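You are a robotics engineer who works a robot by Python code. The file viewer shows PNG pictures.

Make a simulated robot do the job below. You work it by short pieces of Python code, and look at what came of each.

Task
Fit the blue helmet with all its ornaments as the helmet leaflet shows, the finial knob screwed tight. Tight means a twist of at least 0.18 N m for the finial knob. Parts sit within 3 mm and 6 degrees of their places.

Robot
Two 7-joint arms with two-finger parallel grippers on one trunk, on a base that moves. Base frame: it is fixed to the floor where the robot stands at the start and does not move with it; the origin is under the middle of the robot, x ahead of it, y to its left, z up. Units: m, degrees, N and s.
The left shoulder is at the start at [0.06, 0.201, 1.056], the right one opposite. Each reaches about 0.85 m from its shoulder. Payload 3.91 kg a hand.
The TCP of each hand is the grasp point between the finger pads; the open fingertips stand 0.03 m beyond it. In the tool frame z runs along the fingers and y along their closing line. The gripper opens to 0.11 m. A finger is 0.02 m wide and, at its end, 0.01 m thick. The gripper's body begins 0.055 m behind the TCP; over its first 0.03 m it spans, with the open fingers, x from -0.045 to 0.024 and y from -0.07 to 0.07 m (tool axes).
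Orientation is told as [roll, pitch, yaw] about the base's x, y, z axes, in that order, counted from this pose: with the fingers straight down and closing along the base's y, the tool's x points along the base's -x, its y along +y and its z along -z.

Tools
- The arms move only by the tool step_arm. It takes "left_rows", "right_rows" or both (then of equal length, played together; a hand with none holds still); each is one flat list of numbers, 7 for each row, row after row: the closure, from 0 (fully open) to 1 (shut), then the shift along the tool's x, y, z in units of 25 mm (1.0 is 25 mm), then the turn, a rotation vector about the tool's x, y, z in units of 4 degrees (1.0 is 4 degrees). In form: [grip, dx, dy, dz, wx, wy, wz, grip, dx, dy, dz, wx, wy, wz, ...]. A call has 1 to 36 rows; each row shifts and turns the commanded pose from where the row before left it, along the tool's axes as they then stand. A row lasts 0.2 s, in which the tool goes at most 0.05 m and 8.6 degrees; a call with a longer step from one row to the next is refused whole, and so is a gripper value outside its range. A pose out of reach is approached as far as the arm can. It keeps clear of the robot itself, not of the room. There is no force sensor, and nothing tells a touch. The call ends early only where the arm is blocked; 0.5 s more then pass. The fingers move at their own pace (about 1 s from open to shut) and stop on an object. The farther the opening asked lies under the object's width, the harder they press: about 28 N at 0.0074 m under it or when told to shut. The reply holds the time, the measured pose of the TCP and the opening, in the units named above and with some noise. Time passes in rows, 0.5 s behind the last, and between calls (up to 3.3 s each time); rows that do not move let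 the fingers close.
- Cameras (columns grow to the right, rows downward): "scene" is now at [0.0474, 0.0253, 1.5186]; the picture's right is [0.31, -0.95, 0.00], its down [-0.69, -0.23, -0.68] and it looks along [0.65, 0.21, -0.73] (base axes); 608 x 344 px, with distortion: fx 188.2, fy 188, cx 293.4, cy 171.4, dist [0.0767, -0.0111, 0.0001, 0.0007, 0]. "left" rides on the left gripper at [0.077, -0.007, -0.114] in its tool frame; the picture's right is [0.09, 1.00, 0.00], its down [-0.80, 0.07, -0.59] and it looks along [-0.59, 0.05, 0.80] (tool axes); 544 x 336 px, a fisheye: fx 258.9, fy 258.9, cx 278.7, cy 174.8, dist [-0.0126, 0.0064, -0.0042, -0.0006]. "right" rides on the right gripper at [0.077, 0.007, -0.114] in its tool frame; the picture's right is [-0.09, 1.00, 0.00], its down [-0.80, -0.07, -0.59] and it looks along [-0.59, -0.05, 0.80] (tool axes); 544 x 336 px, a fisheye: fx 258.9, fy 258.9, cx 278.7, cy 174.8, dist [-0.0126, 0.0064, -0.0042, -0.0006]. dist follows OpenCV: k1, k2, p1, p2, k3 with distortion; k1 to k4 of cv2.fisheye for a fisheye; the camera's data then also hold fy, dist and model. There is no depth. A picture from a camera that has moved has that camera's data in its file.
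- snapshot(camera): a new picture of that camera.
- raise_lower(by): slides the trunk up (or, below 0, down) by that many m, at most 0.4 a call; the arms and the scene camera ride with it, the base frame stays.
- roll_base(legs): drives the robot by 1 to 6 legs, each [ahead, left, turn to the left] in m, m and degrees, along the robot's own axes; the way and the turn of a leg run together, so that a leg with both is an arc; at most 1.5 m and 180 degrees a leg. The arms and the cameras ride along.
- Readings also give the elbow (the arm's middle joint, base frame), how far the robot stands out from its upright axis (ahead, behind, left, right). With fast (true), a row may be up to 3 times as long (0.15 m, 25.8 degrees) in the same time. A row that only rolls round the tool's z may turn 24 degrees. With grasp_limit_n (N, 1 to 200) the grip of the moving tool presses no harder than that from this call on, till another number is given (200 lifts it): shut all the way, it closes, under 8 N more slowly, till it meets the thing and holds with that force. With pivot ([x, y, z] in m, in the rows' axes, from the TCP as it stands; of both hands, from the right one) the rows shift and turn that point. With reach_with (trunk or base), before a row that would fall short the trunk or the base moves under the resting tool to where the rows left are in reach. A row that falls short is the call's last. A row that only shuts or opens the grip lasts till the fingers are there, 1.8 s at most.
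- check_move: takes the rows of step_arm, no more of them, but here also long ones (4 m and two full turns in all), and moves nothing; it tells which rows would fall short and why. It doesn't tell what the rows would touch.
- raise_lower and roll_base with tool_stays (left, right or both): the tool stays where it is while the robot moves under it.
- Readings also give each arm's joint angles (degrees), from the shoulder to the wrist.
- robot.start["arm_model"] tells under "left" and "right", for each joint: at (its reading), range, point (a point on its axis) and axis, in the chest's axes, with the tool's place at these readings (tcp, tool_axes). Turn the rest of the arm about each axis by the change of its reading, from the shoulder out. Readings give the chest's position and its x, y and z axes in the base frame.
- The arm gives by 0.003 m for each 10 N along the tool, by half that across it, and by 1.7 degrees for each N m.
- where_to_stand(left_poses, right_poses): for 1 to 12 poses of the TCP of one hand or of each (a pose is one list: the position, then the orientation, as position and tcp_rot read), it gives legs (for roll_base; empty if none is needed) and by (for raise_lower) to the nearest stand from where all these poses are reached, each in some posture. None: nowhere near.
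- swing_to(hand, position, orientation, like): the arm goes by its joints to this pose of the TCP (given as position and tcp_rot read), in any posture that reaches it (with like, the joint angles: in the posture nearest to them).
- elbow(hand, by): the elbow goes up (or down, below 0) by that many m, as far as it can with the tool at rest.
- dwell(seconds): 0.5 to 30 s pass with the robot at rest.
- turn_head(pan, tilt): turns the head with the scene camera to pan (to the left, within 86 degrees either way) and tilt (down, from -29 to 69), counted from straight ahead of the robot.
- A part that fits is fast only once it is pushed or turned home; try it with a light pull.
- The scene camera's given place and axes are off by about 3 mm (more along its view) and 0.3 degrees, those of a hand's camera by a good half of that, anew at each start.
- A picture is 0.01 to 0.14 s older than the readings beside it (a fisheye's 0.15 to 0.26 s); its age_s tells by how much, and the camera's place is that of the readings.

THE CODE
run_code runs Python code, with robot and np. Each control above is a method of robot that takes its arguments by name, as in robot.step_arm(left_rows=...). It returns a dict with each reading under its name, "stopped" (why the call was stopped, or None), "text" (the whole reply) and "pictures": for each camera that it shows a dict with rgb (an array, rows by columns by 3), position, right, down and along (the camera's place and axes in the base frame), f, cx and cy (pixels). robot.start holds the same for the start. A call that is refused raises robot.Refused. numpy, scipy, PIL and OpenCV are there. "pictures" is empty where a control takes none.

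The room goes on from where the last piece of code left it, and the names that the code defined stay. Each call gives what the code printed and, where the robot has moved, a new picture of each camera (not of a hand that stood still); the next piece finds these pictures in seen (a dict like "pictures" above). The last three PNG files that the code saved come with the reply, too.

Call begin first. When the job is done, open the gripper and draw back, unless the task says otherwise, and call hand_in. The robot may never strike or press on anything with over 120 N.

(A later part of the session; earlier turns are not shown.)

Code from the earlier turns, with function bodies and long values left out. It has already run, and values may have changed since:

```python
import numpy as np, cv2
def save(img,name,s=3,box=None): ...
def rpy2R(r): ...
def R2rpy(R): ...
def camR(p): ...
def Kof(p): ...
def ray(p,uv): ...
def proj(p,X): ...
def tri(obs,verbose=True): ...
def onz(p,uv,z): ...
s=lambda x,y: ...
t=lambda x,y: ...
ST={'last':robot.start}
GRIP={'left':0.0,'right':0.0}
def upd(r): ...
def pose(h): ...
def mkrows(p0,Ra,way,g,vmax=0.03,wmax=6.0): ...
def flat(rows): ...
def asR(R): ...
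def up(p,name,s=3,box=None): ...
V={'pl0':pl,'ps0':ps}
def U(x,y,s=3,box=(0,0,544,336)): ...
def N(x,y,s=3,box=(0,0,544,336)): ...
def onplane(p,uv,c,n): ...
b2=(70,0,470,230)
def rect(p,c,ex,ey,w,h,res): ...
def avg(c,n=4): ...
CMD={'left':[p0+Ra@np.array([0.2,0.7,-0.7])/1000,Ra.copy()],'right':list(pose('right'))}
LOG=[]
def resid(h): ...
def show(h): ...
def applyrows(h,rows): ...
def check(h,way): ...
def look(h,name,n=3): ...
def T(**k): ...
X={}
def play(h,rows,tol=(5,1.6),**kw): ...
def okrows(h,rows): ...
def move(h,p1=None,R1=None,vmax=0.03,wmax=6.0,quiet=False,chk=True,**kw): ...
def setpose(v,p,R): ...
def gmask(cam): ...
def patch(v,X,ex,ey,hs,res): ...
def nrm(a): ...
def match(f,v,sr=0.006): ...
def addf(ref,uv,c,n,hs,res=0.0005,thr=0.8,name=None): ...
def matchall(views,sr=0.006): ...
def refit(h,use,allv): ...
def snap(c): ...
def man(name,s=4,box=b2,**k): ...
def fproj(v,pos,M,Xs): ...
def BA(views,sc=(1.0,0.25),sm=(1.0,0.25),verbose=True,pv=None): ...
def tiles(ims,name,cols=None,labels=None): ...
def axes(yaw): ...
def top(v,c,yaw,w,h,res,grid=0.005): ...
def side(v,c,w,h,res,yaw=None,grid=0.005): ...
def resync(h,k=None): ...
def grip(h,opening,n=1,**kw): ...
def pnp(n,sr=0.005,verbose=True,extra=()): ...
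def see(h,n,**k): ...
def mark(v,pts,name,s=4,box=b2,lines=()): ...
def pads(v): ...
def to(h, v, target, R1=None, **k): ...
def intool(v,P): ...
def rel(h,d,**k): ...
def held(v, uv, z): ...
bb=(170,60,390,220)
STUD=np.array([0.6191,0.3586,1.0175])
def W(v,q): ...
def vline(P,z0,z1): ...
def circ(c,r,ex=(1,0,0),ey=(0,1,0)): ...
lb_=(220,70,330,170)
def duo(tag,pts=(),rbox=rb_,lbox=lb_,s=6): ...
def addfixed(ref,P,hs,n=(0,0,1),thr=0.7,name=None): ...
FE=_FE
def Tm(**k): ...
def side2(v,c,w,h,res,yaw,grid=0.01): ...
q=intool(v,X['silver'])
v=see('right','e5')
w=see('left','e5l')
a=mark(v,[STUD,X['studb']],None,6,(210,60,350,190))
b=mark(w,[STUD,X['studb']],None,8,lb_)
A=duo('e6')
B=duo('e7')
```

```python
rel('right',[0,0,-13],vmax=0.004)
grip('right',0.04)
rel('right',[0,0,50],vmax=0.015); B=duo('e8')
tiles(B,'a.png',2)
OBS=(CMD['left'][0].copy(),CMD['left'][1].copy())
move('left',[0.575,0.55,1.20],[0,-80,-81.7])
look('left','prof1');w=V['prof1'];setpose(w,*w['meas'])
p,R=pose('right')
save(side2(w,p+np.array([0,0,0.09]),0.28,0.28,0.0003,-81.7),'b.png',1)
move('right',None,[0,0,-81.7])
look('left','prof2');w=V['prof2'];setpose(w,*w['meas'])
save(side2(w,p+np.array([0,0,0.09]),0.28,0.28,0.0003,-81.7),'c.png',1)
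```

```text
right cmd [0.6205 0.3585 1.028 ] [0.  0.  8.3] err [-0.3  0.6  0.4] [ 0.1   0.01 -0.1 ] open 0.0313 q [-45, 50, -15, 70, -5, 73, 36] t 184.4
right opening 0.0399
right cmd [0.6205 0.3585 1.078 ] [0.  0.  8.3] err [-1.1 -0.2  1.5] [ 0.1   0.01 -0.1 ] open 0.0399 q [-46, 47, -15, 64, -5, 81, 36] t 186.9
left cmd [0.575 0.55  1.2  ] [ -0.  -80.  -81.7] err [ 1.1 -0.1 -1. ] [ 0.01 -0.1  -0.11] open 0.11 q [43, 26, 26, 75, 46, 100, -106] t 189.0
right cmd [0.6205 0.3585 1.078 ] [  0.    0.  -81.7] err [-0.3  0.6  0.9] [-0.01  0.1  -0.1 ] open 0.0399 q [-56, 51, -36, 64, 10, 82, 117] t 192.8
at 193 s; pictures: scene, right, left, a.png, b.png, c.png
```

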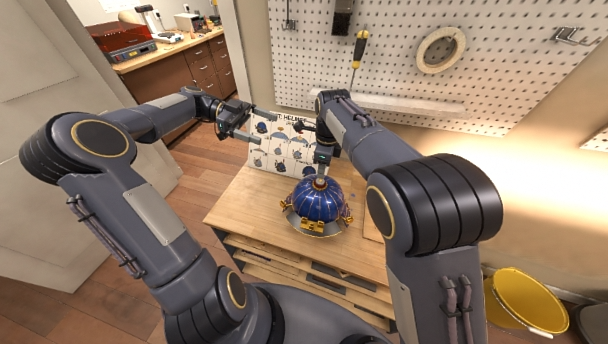

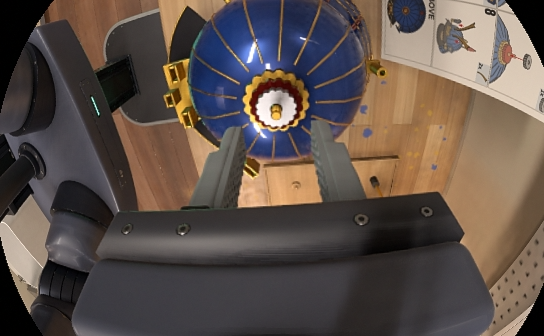

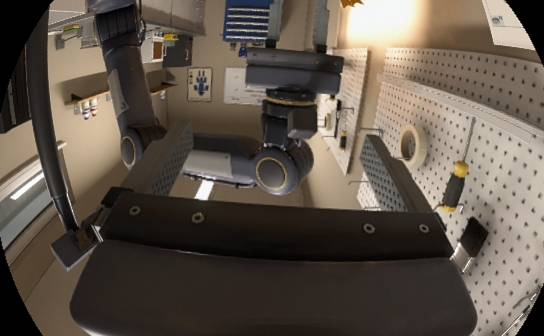

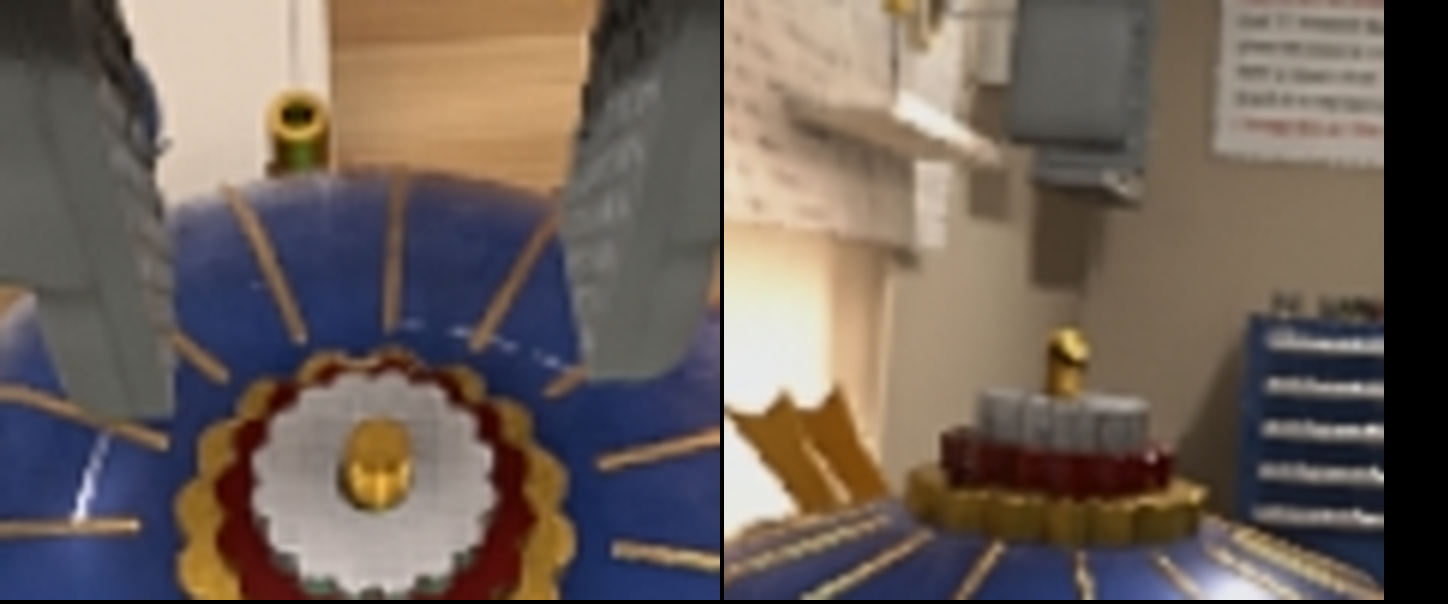

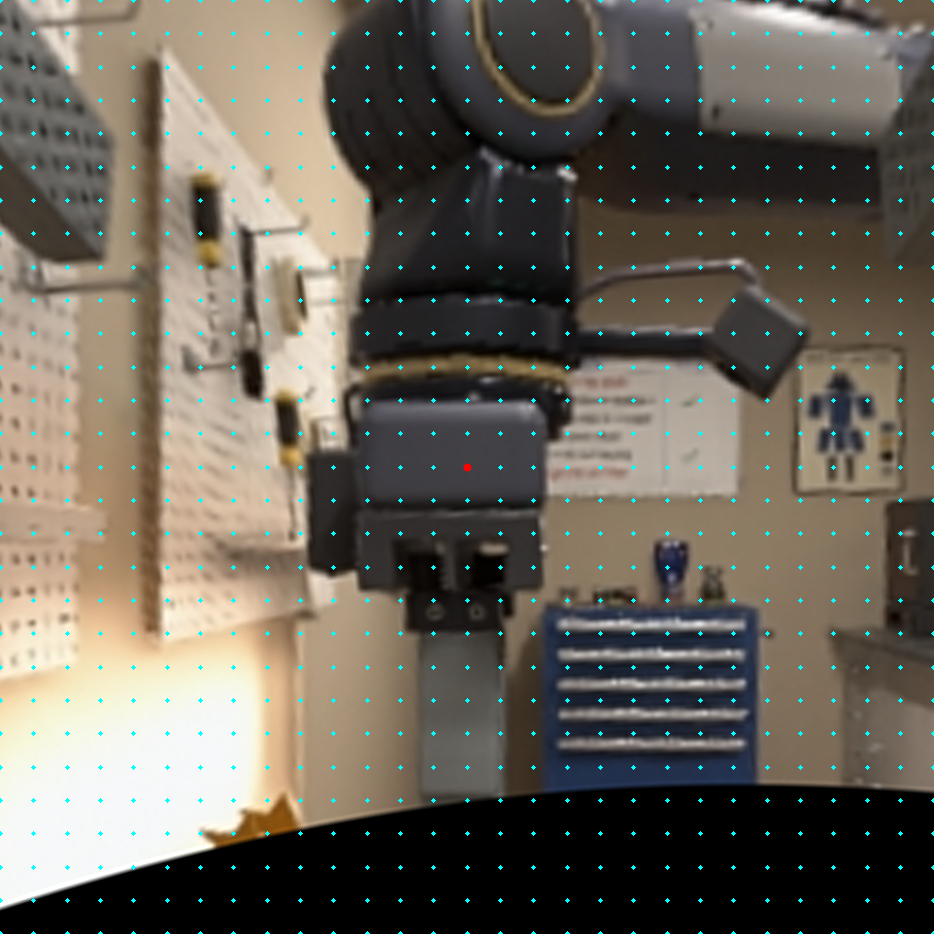

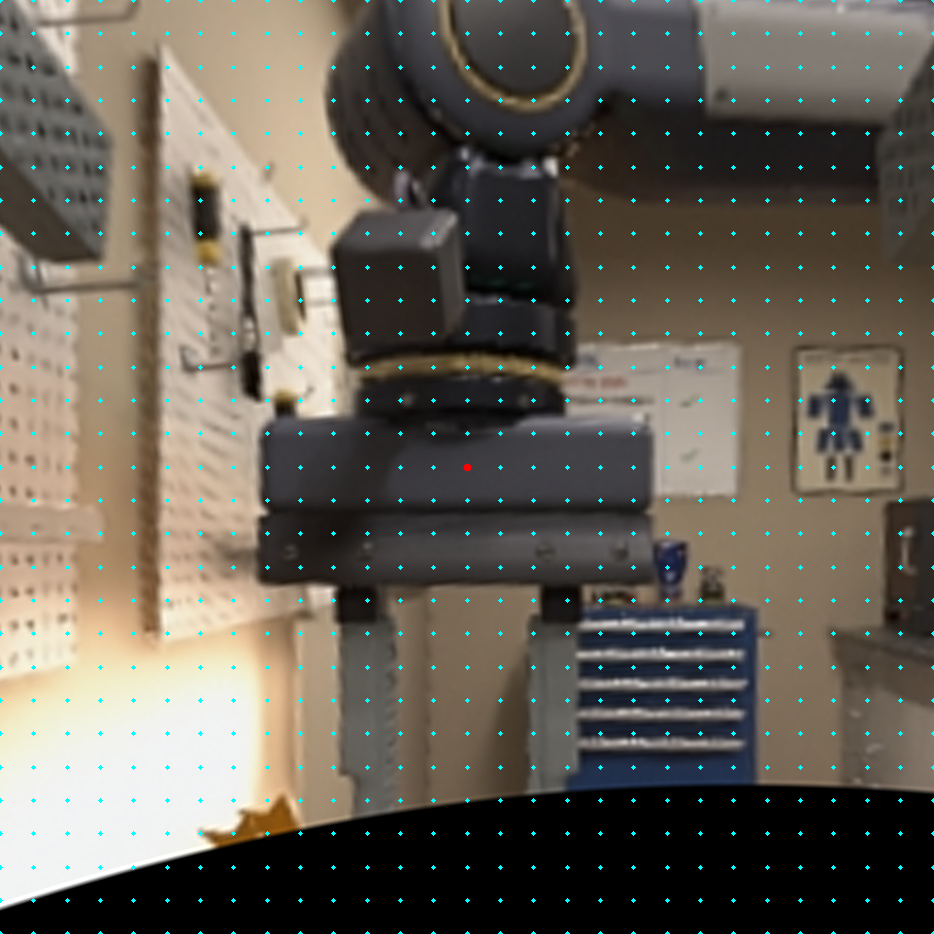

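```python
move('right',[0.62,0.33,1.11],[0,0,-40])
move('right',[0.72,0.06,1.05],[0,0,8.3])
move('left',OBS[0],OBS[1])
KN=np.r_[X['knobtip'][:2],0.788]
move('right',[KN[0],KN[1],0.96])
grip('right',0.038)
move('right',[KN[0],KN[1],0.875],vmax=0.02)
v=see('right','k0'); print(intool(v,X['knobtip']))
mark(v,[X['knobtip'],X['peg1'],X['peg2']],'b.png',4,b2,pads(v)+[circ(KN,0.0127)])
```

```text
right cmd [0.62 0.33 1.11] [  0.   0. -40.] err [-0.3  0.6  0.9] [-0.29  0.12  0.2 ] open 0.0399 q [-52, 44, -27, 64, 1, 85, 77] t 195.2
right cmd [0.72 0.06 1.05] [0.  0.  8.3] err [-0.5  1.1  1.5] [ 0.31 -0.06  0.  ] open 0.0399 q [-18, 34, -23, 74, -8, 74, 0] t 197.7
left cmd [0.5848 0.5104 1.0482] [  0.2 -64.9 -76.2] err [1.7 0.7 0.8] [-0.2   0.09 -0.21] open 0.11 q [40, 28, 22, 92, 35, 75, -118] t 199.4
right cmd [0.7738 0.0272 0.96  ] [0.  0.  8.3] err [0.3 2.4 2.2] [ 0.21 -0.07 -0.1 ] open 0.0399 q [-8, 46, -21, 66, -5, 67, -6] t 201.4
right opening 0.0432
right cmd [0.7738 0.0272 0.875 ] [0.  0.  8.3] err [0.2 1.7 0.7] [ 0.07  0.21 -0.  ] open 0.0381 q [-4, 53, -20, 69, -4, 57, -6] t 203.6
k0 n 7 med 0.13 tool [0.7741 0.0281 0.8757] -cmd [ 0.31  0.97  0.71  0.09  0.11 -0.04] -meas [ 0.   -0.57 -0.09  0.    0.   -0.04] sd [0.33 0.39 0.43]
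[ 0.36 -1.01 50.05]
at 204 s; pictures: scene, right, left, b.png
```

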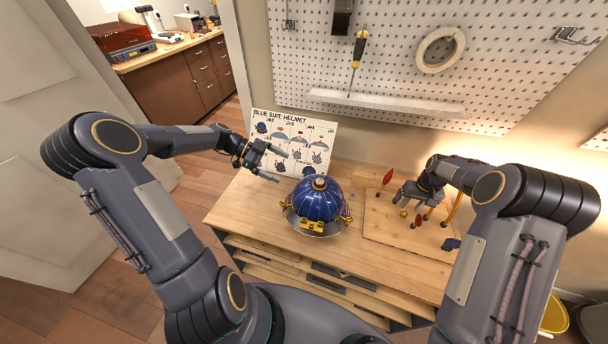

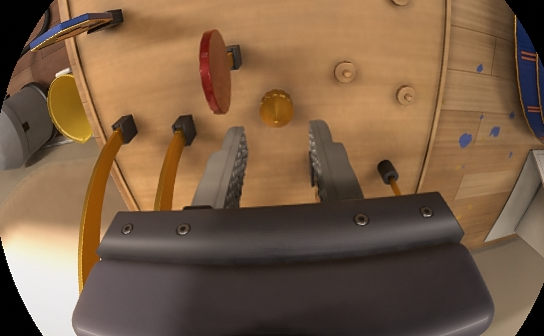

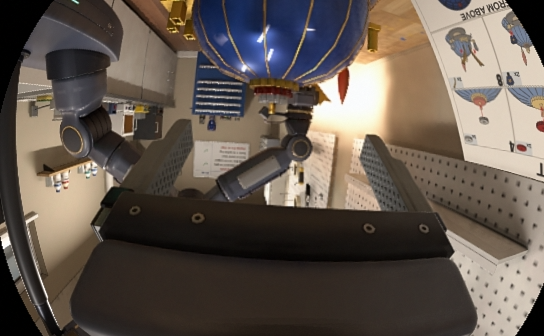

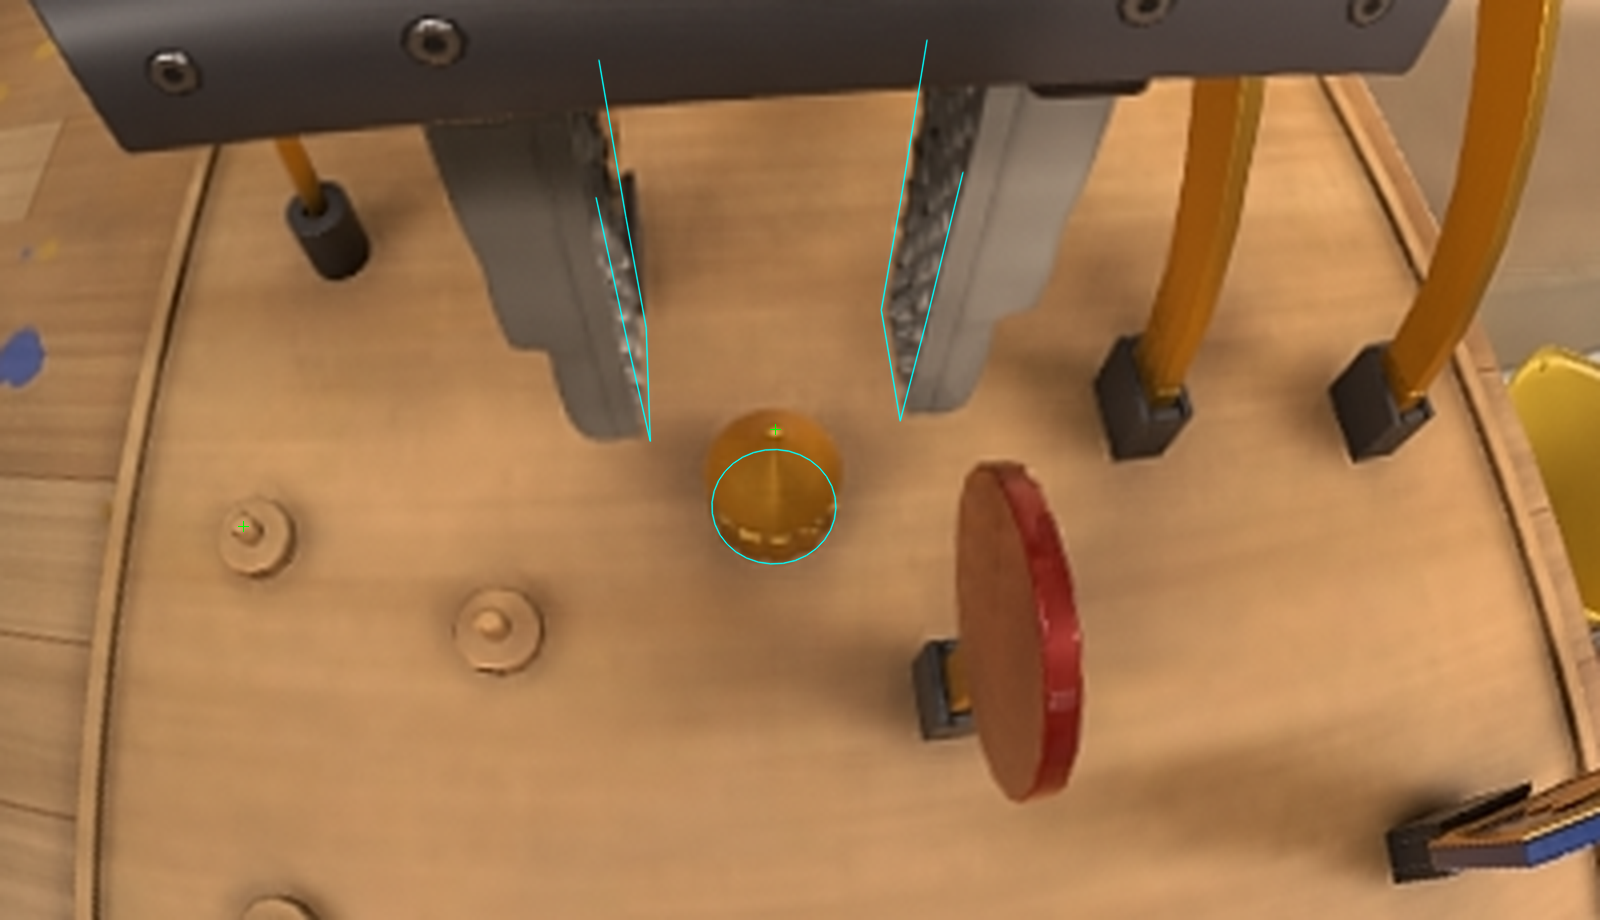

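```python
to('right',v,[KN[0],KN[1],0.821],vmax=0.012)
v=see('right','k1'); print(intool(v,X['knobtip']))
mark(v,[X['knobtip'],X['peg1'],X['peg2']],'b.png',4,b2,pads(v)+[circ(KN,0.0127)])
```

```text
right cmd [0.7735 0.0262 0.8203] [0.  0.  8.3] err [ 0.7  1.7 -0.1] [ 0.08  0.11 -0.  ] open 0.0381 q [-2, 58, -20, 70, -4, 51, -6] t 205.5
k1 n 6 med 0.18 tool [0.7737 0.0265 0.8208] -cmd [ 0.21  0.3   0.47  0.05  0.15 -0.04] -meas [-0.61 -1.91 -0.24 -0.03  0.04 -0.04] sd [0.35 0.41 0.4 ]
[-0.19  0.65 -4.9 ]
at 206 s; pictures: scene, right, b.png
```

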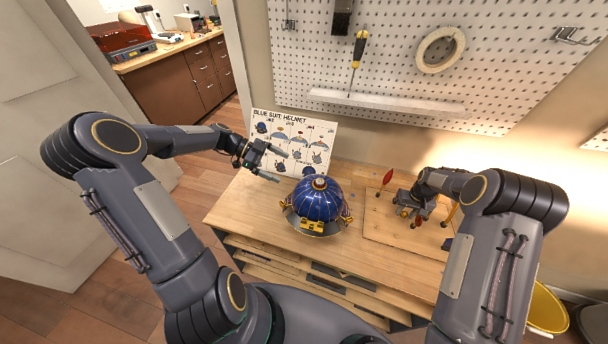

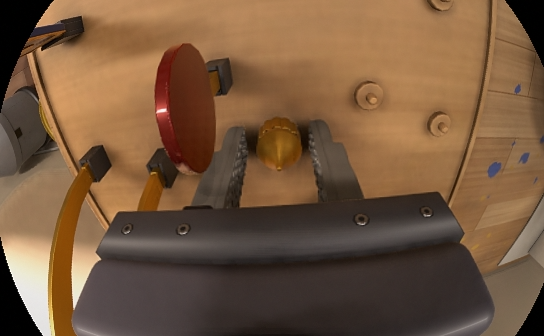

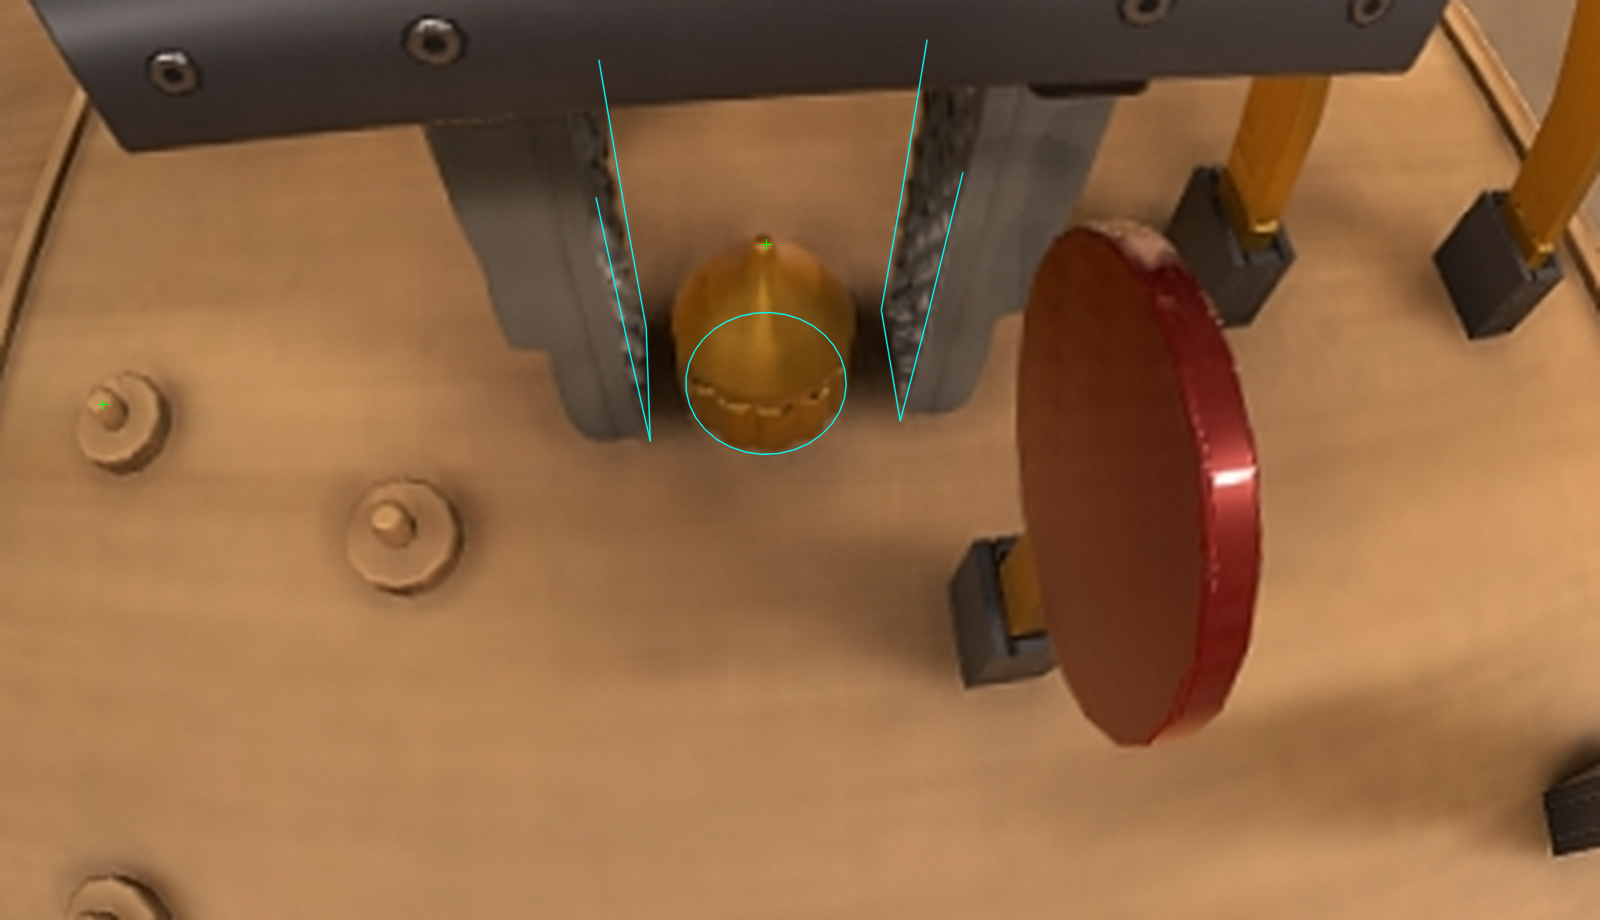

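```python
rel('right',[0.1,0.7,0])
grip('right',0.032,3)
grip('right',0.0,grasp_limit_n=20)
v=see('right','k2'); a=mark(v,[X['knobtip']],None,4,bb,pads(v))
rel('right',[0,0,15],vmax=0.005)
rel('right',[0,0,90],vmax=0.02)
move('right',[0.72,0.06,1.10],[0,0,8.3])
move('right',[STUD[0],STUD[1],1.10])
move('right',[STUD[0]+0.0005,STUD[1],1.060],vmax=0.015)
v=see('right','k3');w=see('left','k3l')
b=mark(v,[STUD,X['studb']],None,4,bb,pads(v))
tiles([a,b],'a.png')
mark(w,[STUD,X['studb']],'b.png',10,lb_)
```

```text
right cmd [0.7736 0.0269 0.8203] [0.  0.  8.3] err [0.8 1.5 0.7] [ 0.08  0.11 -0.  ] open 0.0381 q [-2, 58, -20, 70, -4, 51, -6] t 206.2
right opening 0.032
right opening 0.0247
k2 n 6 med 0.15 tool [0.7736 0.0269 0.8206] -cmd [ 0.04 -0.03  0.35  0.17  0.04 -0.11] -meas [ 0.62 -0.75  0.14 -0.03  0.01 -0.11] sd [0.37 0.38 0.39]
right cmd [0.7736 0.0269 0.8353] [0.  0.  8.3] err [-1.8  1.2  2.4] [ 0.21 -0.07  0.  ] open 0.0247 q [-2, 56, -20, 70, -4, 52, -6] t 210.6
right cmd [0.7736 0.0269 0.9253] [0.  0.  8.3] err [-0.8 -0.1  3.9] [0.2  0.03 0.  ] open 0.0247 q [-6, 48, -20, 68, -5, 63, -6] t 212.2
right cmd [0.72 0.06 1.1 ] [0.  0.  8.3] err [-0.1 -0.9  1.4] [ 0.21 -0.07  0.  ] open 0.0247 q [-20, 32, -23, 67, -8, 83, 0] t 214.0
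right cmd [0.6191 0.3586 1.1   ] [0.  0.  8.3] err [0.3 2.2 0.2] [0.2  0.03 0.  ] open 0.0247 q [-47, 47, -16, 61, -5, 85, 36] t 217.0
right cmd [0.6196 0.3586 1.06  ] [0.  0.  8.3] err [-0.4  1.8  1.3] [0.2  0.03 0.  ] open 0.0247 q [-46, 48, -15, 66, -5, 78, 36] t 218.1
k3 n 6 med 0.29 tool [0.6191 0.3598 1.0628] -cmd [-0.5   1.25  2.8   0.21 -0.01  0.05] -meas [-0.    0.15  0.5   0.01 -0.04  0.05] sd [0.3  0.34 0.36]
k3l n 5 med 0.21 tool [0.5856 0.5112 1.0484] -cmd [ 0.85  0.8   0.25 -0.08  0.06 -0.04] -meas [-0.98 -0.3  -0.19  0.02 -0.04  0.07] sd [0.75 0.58 0.5 ]
at 219 s; pictures: scene, right, a.png, b.png
```

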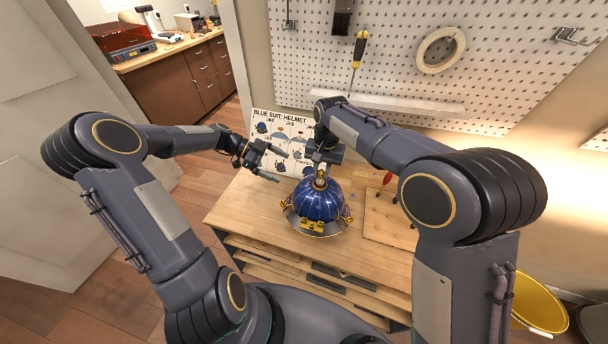

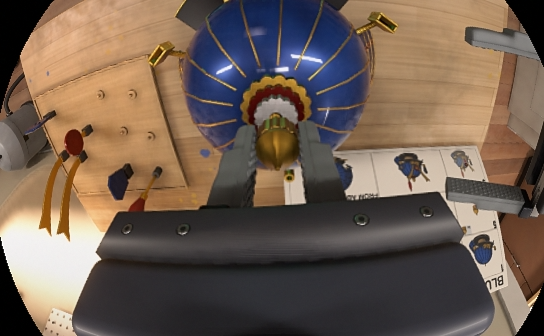

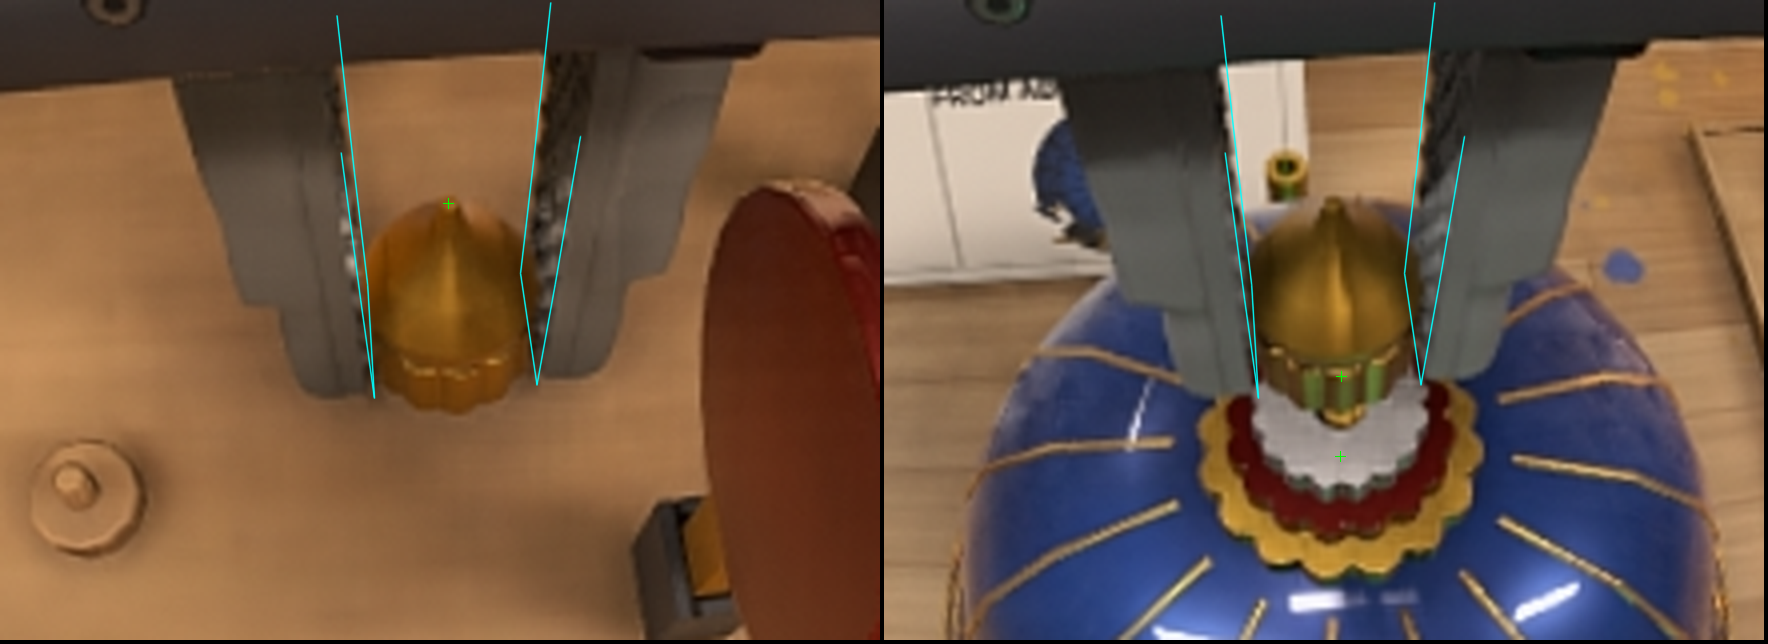

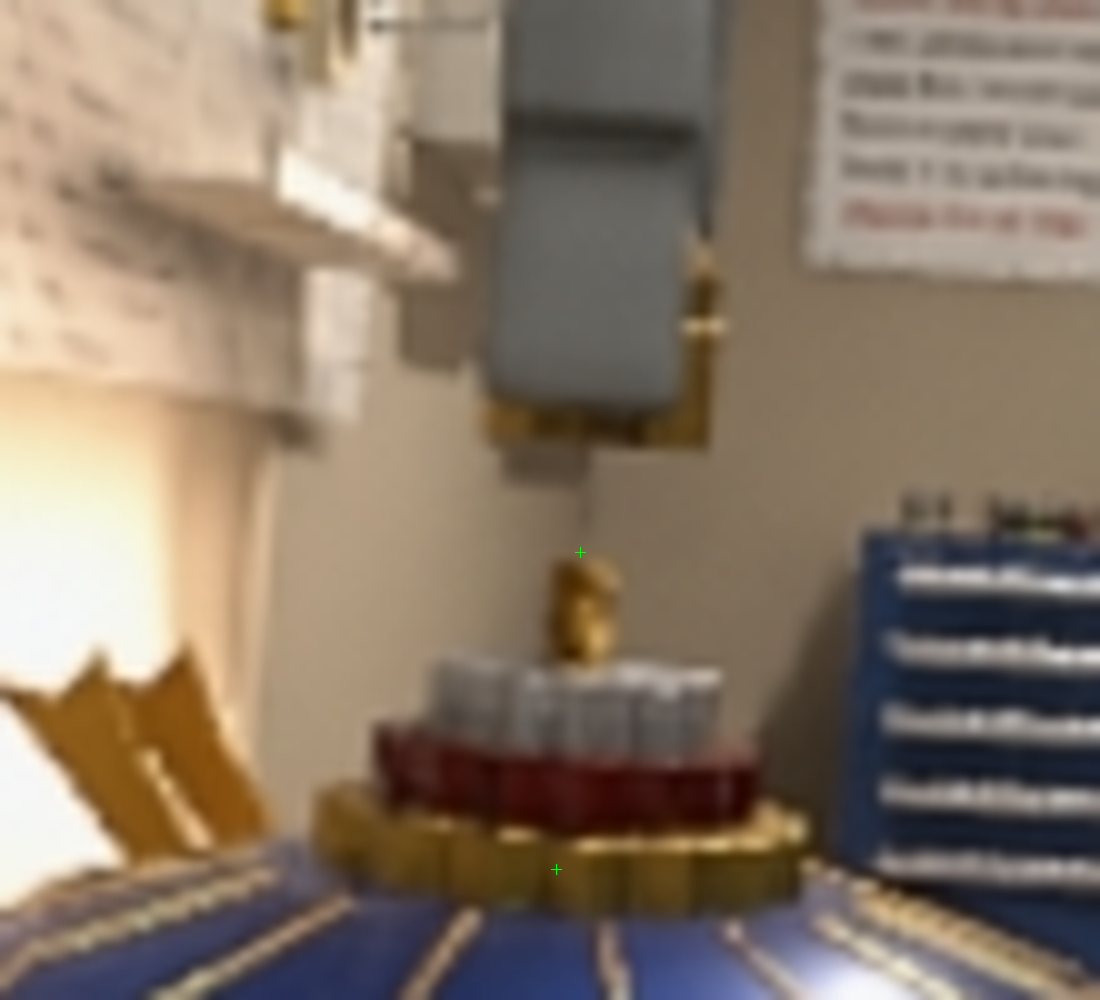

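```python
def spin(deg,dz=0.0,step=12,h='right',**kw):
    n=int(np.ceil(abs(deg)/step))
    return play(h,[[GRIP[h],0,0,dz/n/25,0,0,deg/n/4]]*n,**kw)
# bring the tracked pose in line with the located one
CMD['right']=[v['tool'][0].copy(),v['tool'][1].copy()];LOG[:]=[l for l in LOG if l[0]!='right']
move('right',[STUD[0],STUD[1],1.058],[0,0,8.3])
ims=[]
kb=(245,85,305,150)
for i in range(3):
    v=see('right','k4%d'%i);w=avg('left',3);setpose(w,*V['k3l']['tool']);ims.append(mark(w,[STUD],None,9,kb));show('right')
    if i<2: spin(-90)
tiles(ims,'a.png')
```

```text
right cmd [0.6191 0.3586 1.058 ] [0.  0.  8.3] err [-0.5 -0.3 -0.2] [-0.38 -0.16  0.1 ] open 0.0247 q [-46, 48, -16, 67, -5, 78, 36] t 219.6
k40 n 6 med 0.26 tool [0.619  0.3579 1.0576] -cmd [-0.09 -0.71 -0.42 -0.3  -0.16  0.05] -meas [ 0.41 -0.31 -0.52 -0.02 -0.01 -0.05] sd [0.31 0.33 0.31]
right cmd [0.6191 0.3586 1.058 ] [0.  0.  8.3] err [-0.5 -0.4  0.1] [-0.28 -0.14  0.1 ] open 0.0247 q [-46, 48, -16, 67, -5, 78, 36] t 220.1
k41 n 6 med 0.11 tool [0.6182 0.3583 1.0581] -cmd [-0.93 -0.25  0.14 -0.45 -0.09 -0.25] -meas [-0.53  0.15  0.04 -0.06  0.07 -0.05] sd [0.19 0.26 0.48]
right cmd [0.6191 0.3586 1.058 ] [ 0.   0.  98.3] err [-0.4 -0.4  0.1] [-0.38 -0.16 -0.2 ] open 0.0247 q [-36, 47, 3, 67, -18, 79, -46] t 222.6
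k42 n 3 med 0.25 tool [0.6184 0.3589 1.0577] -cmd [-0.72  0.32 -0.27 -0.15  0.2   0.03] -meas [-0.02  0.22  0.23  0.1  -0.16  0.03] sd [0.26 0.19 0.53]
right cmd [0.6191 0.3586 1.058 ] [   0.     0.  -171.7] err [-0.7  0.1 -0.5] [-0.26  0.37  0.  ] open 0.0247 q [-26, 49, 22, 67, -31, 83, -129] t 225.2
at 225 s; pictures: scene, right, a.png
```

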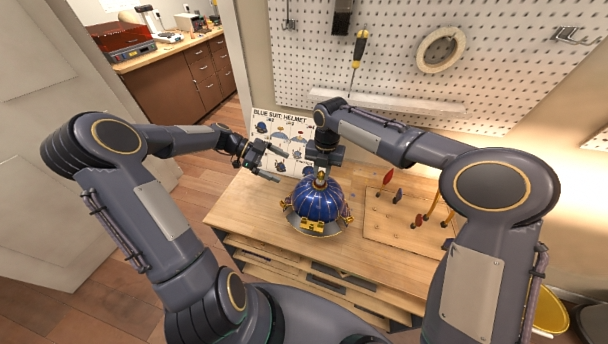

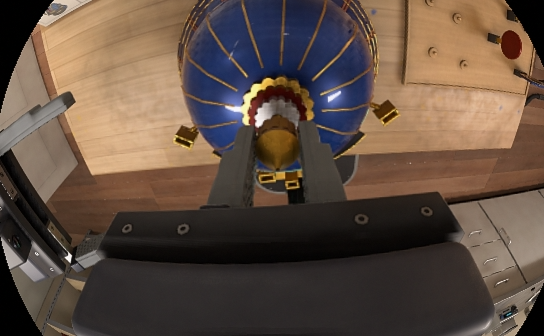

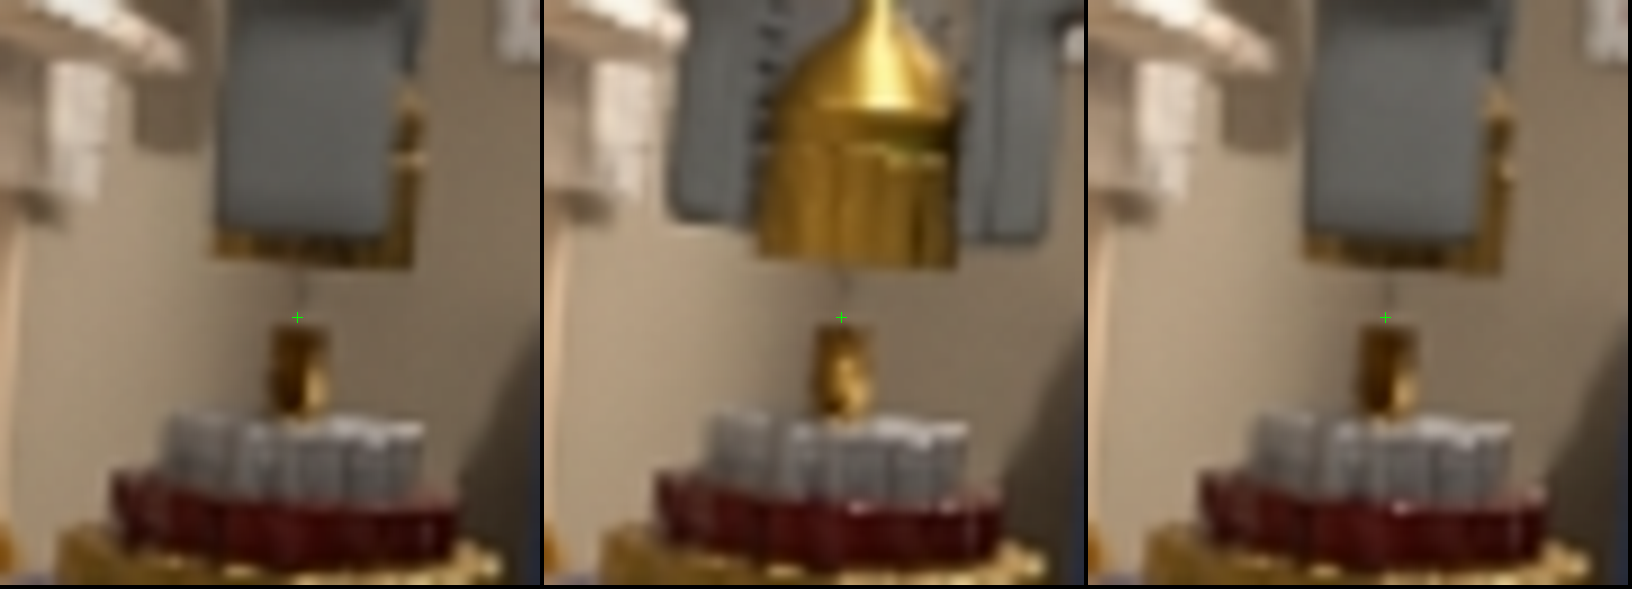

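```python
OT=V['k3l']['tool']
def obs(n=3):
    w=avg('left',n);del w['all'];setpose(w,*OT);return w
def knobz(w):
    im=side(w,[STUD[0],STUD[1],1.018],0.04,0.04,0.0001,grid=None).astype(float)
    cols=np.r_[115:140,265:290]
    b=im[:,cols,2].mean(1);zs=1.018+0.02-np.arange(len(b))*0.0001
    ok=(zs>1.002)&(zs<1.032)
    g=np.gradient(cv2.GaussianBlur(b[:,None],(1,0),0,sigmaY=4)[:,0]);
    lo=b[ok].min();cand=[i for i in range(1,len(b)-1) if ok[i] and g[i]>=g[i-1] and g[i]>g[i+1] and g[i]>0.8 and b[max(0,i-15)]<lo+25]
    return (round(zs[cand[0]],4) if cand else None),im.astype(np.uint8)
ims=[];lb=[]
def rec(tag=''):
    upd(robot.dwell(seconds=0.5));w=obs();z,im=knobz(w);ims.append(im);lb.append('%s %s'%(tag,z))
    e,ww=resid('right');print(tag,'cmd z',round(CMD['right'][0][2],4),'knob',z,'diff',None if z is None else round((CMD['right'][0][2]-z)*1000,1),'err',np.round(e,1),np.round(ww,2),'open',ST['last']['right_opening'],'q7',ST['last']['right_joint angles'][6]);return z
rec('0')
rel('right',[0.8,0.1,-5.5],vmax=0.003,quiet=True);rec('a')
for i in range(4):
    rel('right',[0,0,-1.25],vmax=0.001,quiet=True);rec(str(i))
tiles(ims,'a.png',3,lb)
```

```text
0 cmd z 1.058 knob 1.0238 diff 34.2 err [-0.7  0.1 -0.4] [-0.26  0.37  0.  ] open 0.0247 q7 -128.6
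a cmd z 1.0525 knob 1.0175 diff 35.0 err [-0.2  0.  -1.3] [-0.26  0.37  0.  ] open 0.0247 q7 -128.5
0 cmd z 1.0512 knob 1.0171 diff 34.2 err [-0.3 -0.3 -1.3] [-0.26  0.37  0.  ] open 0.0247 q7 -128.5
1 cmd z 1.05 knob 1.0163 diff 33.7 err [ 0.7  0.3 -1.2] [-0.26  0.37  0.  ] open 0.0247 q7 -128.6
2 cmd z 1.0488 knob 1.0155 diff 33.3 err [-0.6 -1.   0.1] [-0.14  0.28  0.  ] open 0.0247 q7 -128.4
3 cmd z 1.0475 knob 1.0131 diff 34.4 err [ 0.2 -0.7 -0.6] [-0.16  0.38  0.  ] open 0.0247 q7 -128.4
at 231 s; pictures: scene, right, a.png
```

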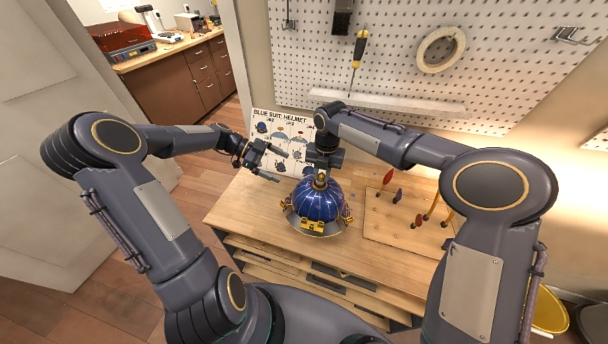

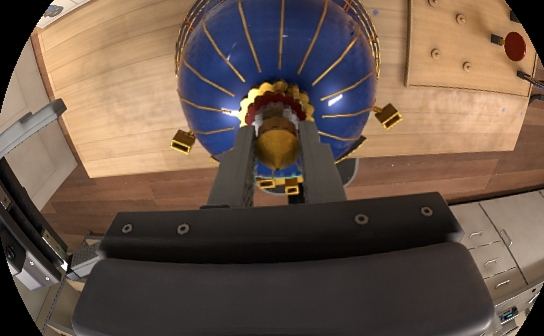

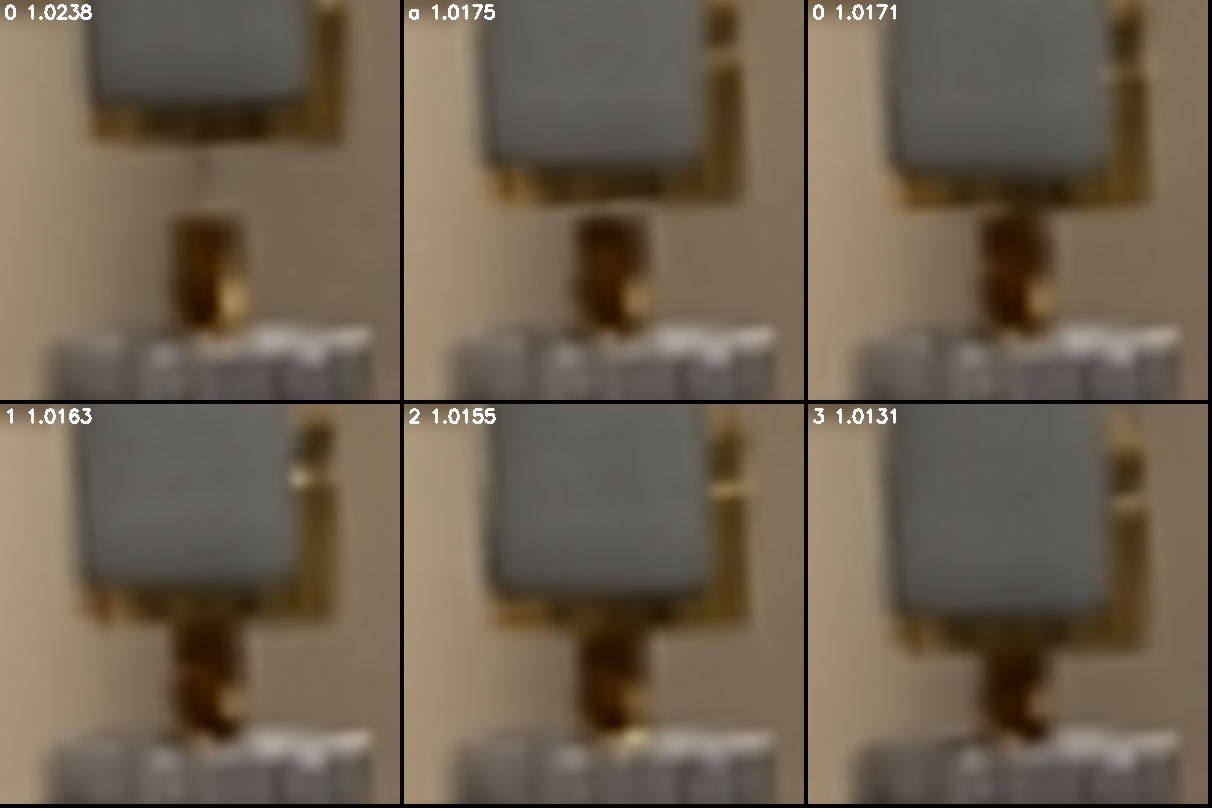

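```python
ims=[];lb=[]
for i in range(6):
    rel('right',[0,0,-1.0],vmax=0.001,quiet=True);z=rec(str(i))
    if z is None or (CMD['right'][0][2]-z)*1000<32.9: break
tiles(ims,'a.png',3,lb)
```

```text
0 cmd z 1.0465 knob 1.0126 diff 33.9 err [-0.2 -1.3 -0.4] [-0.16  0.38  0.  ] open 0.0247 q7 -128.5
1 cmd z 1.0455 knob 1.0115 diff 34.0 err [-1.  -1.   0.7] [-0.24  0.27  0.  ] open 0.0247 q7 -128.3
2 cmd z 1.0445 knob 1.0112 diff 33.3 err [ 0.3 -0.2 -0.6] [-0.26  0.37  0.  ] open 0.0247 q7 -128.4
3 cmd z 1.0435 knob 1.0101 diff 33.4 err [-1.8  0.1 -1.1] [-0.26  0.37  0.  ] open 0.0247 q7 -128.3
4 cmd z 1.0425 knob 1.009 diff 33.5 err [-0.2  0.1 -0.1] [-0.26  0.37  0.  ] open 0.0247 q7 -128.3
5 cmd z 1.0415 knob 1.0084 diff 33.1 err [-0.4  0.3 -0.2] [-0.24  0.27 -0.1 ] open 0.0247 q7 -128.2
at 237 s; pictures: scene, right, a.png
```

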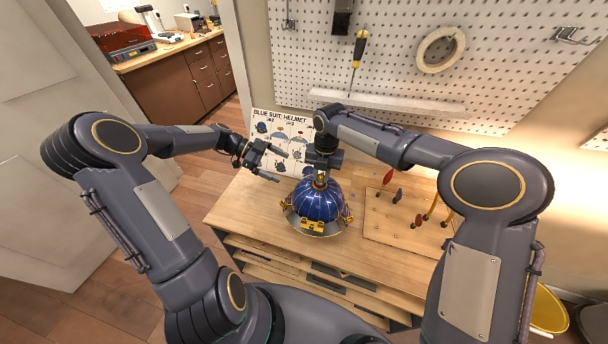

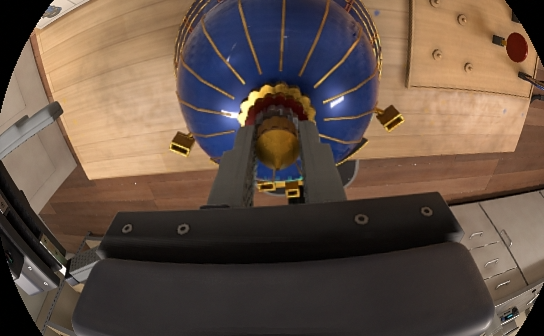

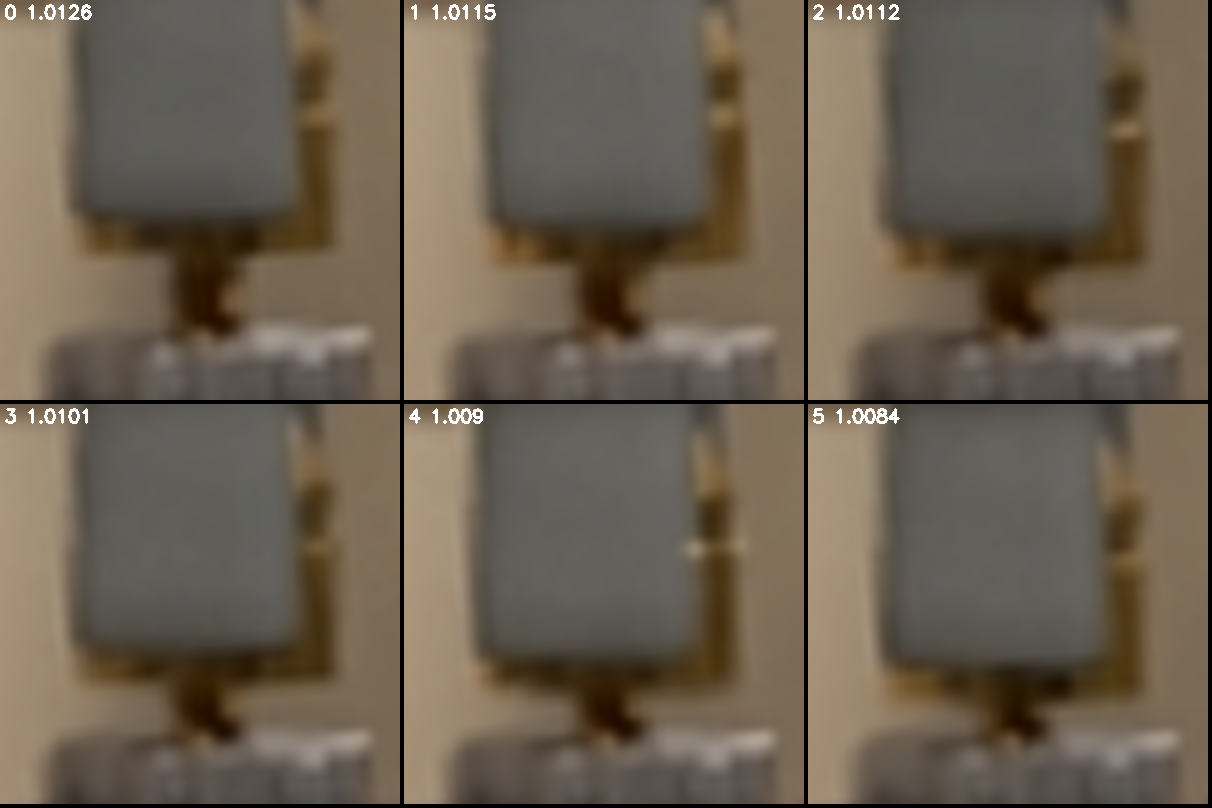

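```python
ims=[];lb=[]
for i in range(3):
    rel('right',[0,0,-1.0],vmax=0.001,quiet=True);z=rec(str(i))
    if z is None or (CMD['right'][0][2]-z)*1000<32.2: break
tiles(ims,'a.png',3,lb)
```

```text
0 cmd z 1.0405 knob 1.0084 diff 32.1 err [-0.4  0.3  0.8] [-0.03  0.2  -0.3 ] open 0.0247 q7 -128.2
at 238 s; pictures: scene, a.png
```

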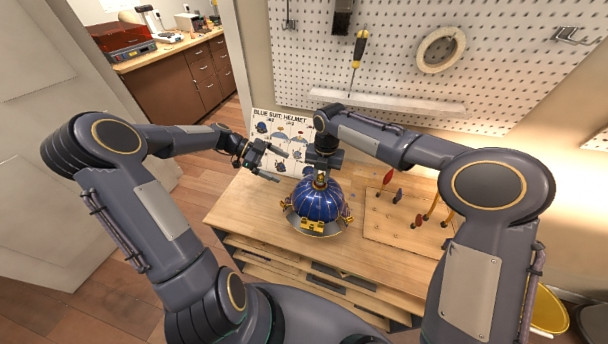

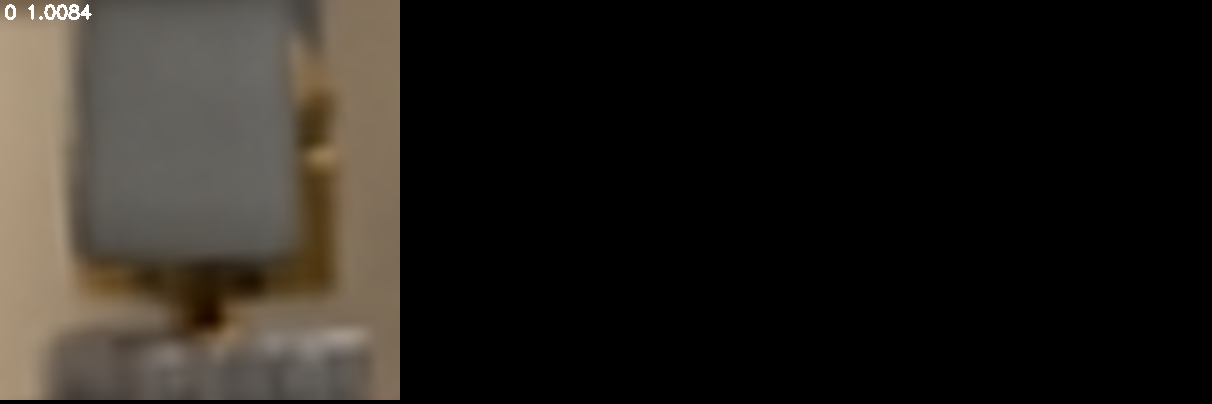

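```python
W0=obs(4)
def shift(A,B,uv,hs=9,sr=5):
    u,v_=int(round(uv[0])),int(round(uv[1]))
    a=A['rgb'][max(0,v_-hs):v_+hs+1,u-hs:u+hs+1].astype(np.float32);b=B['rgb'][max(0,v_-hs)-sr:v_+hs+sr+1,u-hs-sr:u+hs+sr+1].astype(np.float32)
    C=cv2.matchTemplate(b,a,cv2.TM_CCOEFF_NORMED);j,i=np.unravel_index(C.argmax(),C.shape)
    if min(i,j)==0 or max(i,j)==2*sr: return np.array([i-sr,j-sr],float)
    f=lambda l,c,r:(l-r)/(2*(l-2*c+r))
    return np.array([i-sr+f(*C[j,i-1:i+2]),j-sr+f(*C[j-1:j+2,i])])
def helmetshift(w): return np.round(np.r_[shift(W0,w,(262,50),12),shift(W0,w,(374,42)),shift(W0,w,(180,24))],2)
TURN=[0]
def rec2(tag=''):
    upd(robot.dwell(seconds=0.5));w=obs();z,im=knobz(w);ims.append(im);lb.append('%s %s'%(tag,z))
    e,ww=resid('right');hs=helmetshift(w)
    print(tag,'cmdz',round(CMD['right'][0][2],4),'knob',z,'err',np.round(e,1),np.round(ww,2),'open',ST['last']['right_opening'],'q7',ST['last']['right_joint angles'][6],'helmet',hs);return z,ww[2],hs
ims=[];lb=[]
for i in range(4):
    spin(45,0.15,step=9);TURN[0]+=45
    z,lag,hs=rec2(str(TURN[0]))
    if lag>0.45 or abs(hs[0])>0.6: break
tiles(ims,'a.png',4,lb)
```

```text
45 cmdz 1.0404 knob 1.008 err [-0.4  0.2  0.7] [-0.02  0.14  0.2 ] open 0.0247 q7 -87.2 helmet [ 0.12 -0.05  0.11 -0.1   0.11 -0.07]
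90 cmdz 1.0402 knob 1.0075 err [-0.5  0.1  0.7] [-0.21  0.07 -0.  ] open 0.0247 q7 -45.9 helmet [ 0.01 -0.13 -0.01 -0.13  0.01 -0.02]
135 cmdz 1.0401 knob 1.0074 err [-0.6  0.2  0.7] [-0.3  0.1  0.1] open 0.0247 q7 -5.9 helmet [ 0.02 -0.31  0.05 -0.1   0.02 -0.04]
180 cmdz 1.0399 knob 1.0072 err [-0.1 -0.4  0.4] [-0.03  0.2   0.2 ] open 0.0247 q7 34.3 helmet [ 0.01 -0.2  -0.   -0.12  0.06 -0.03]
at 245 s; pictures: scene, right, a.png
```

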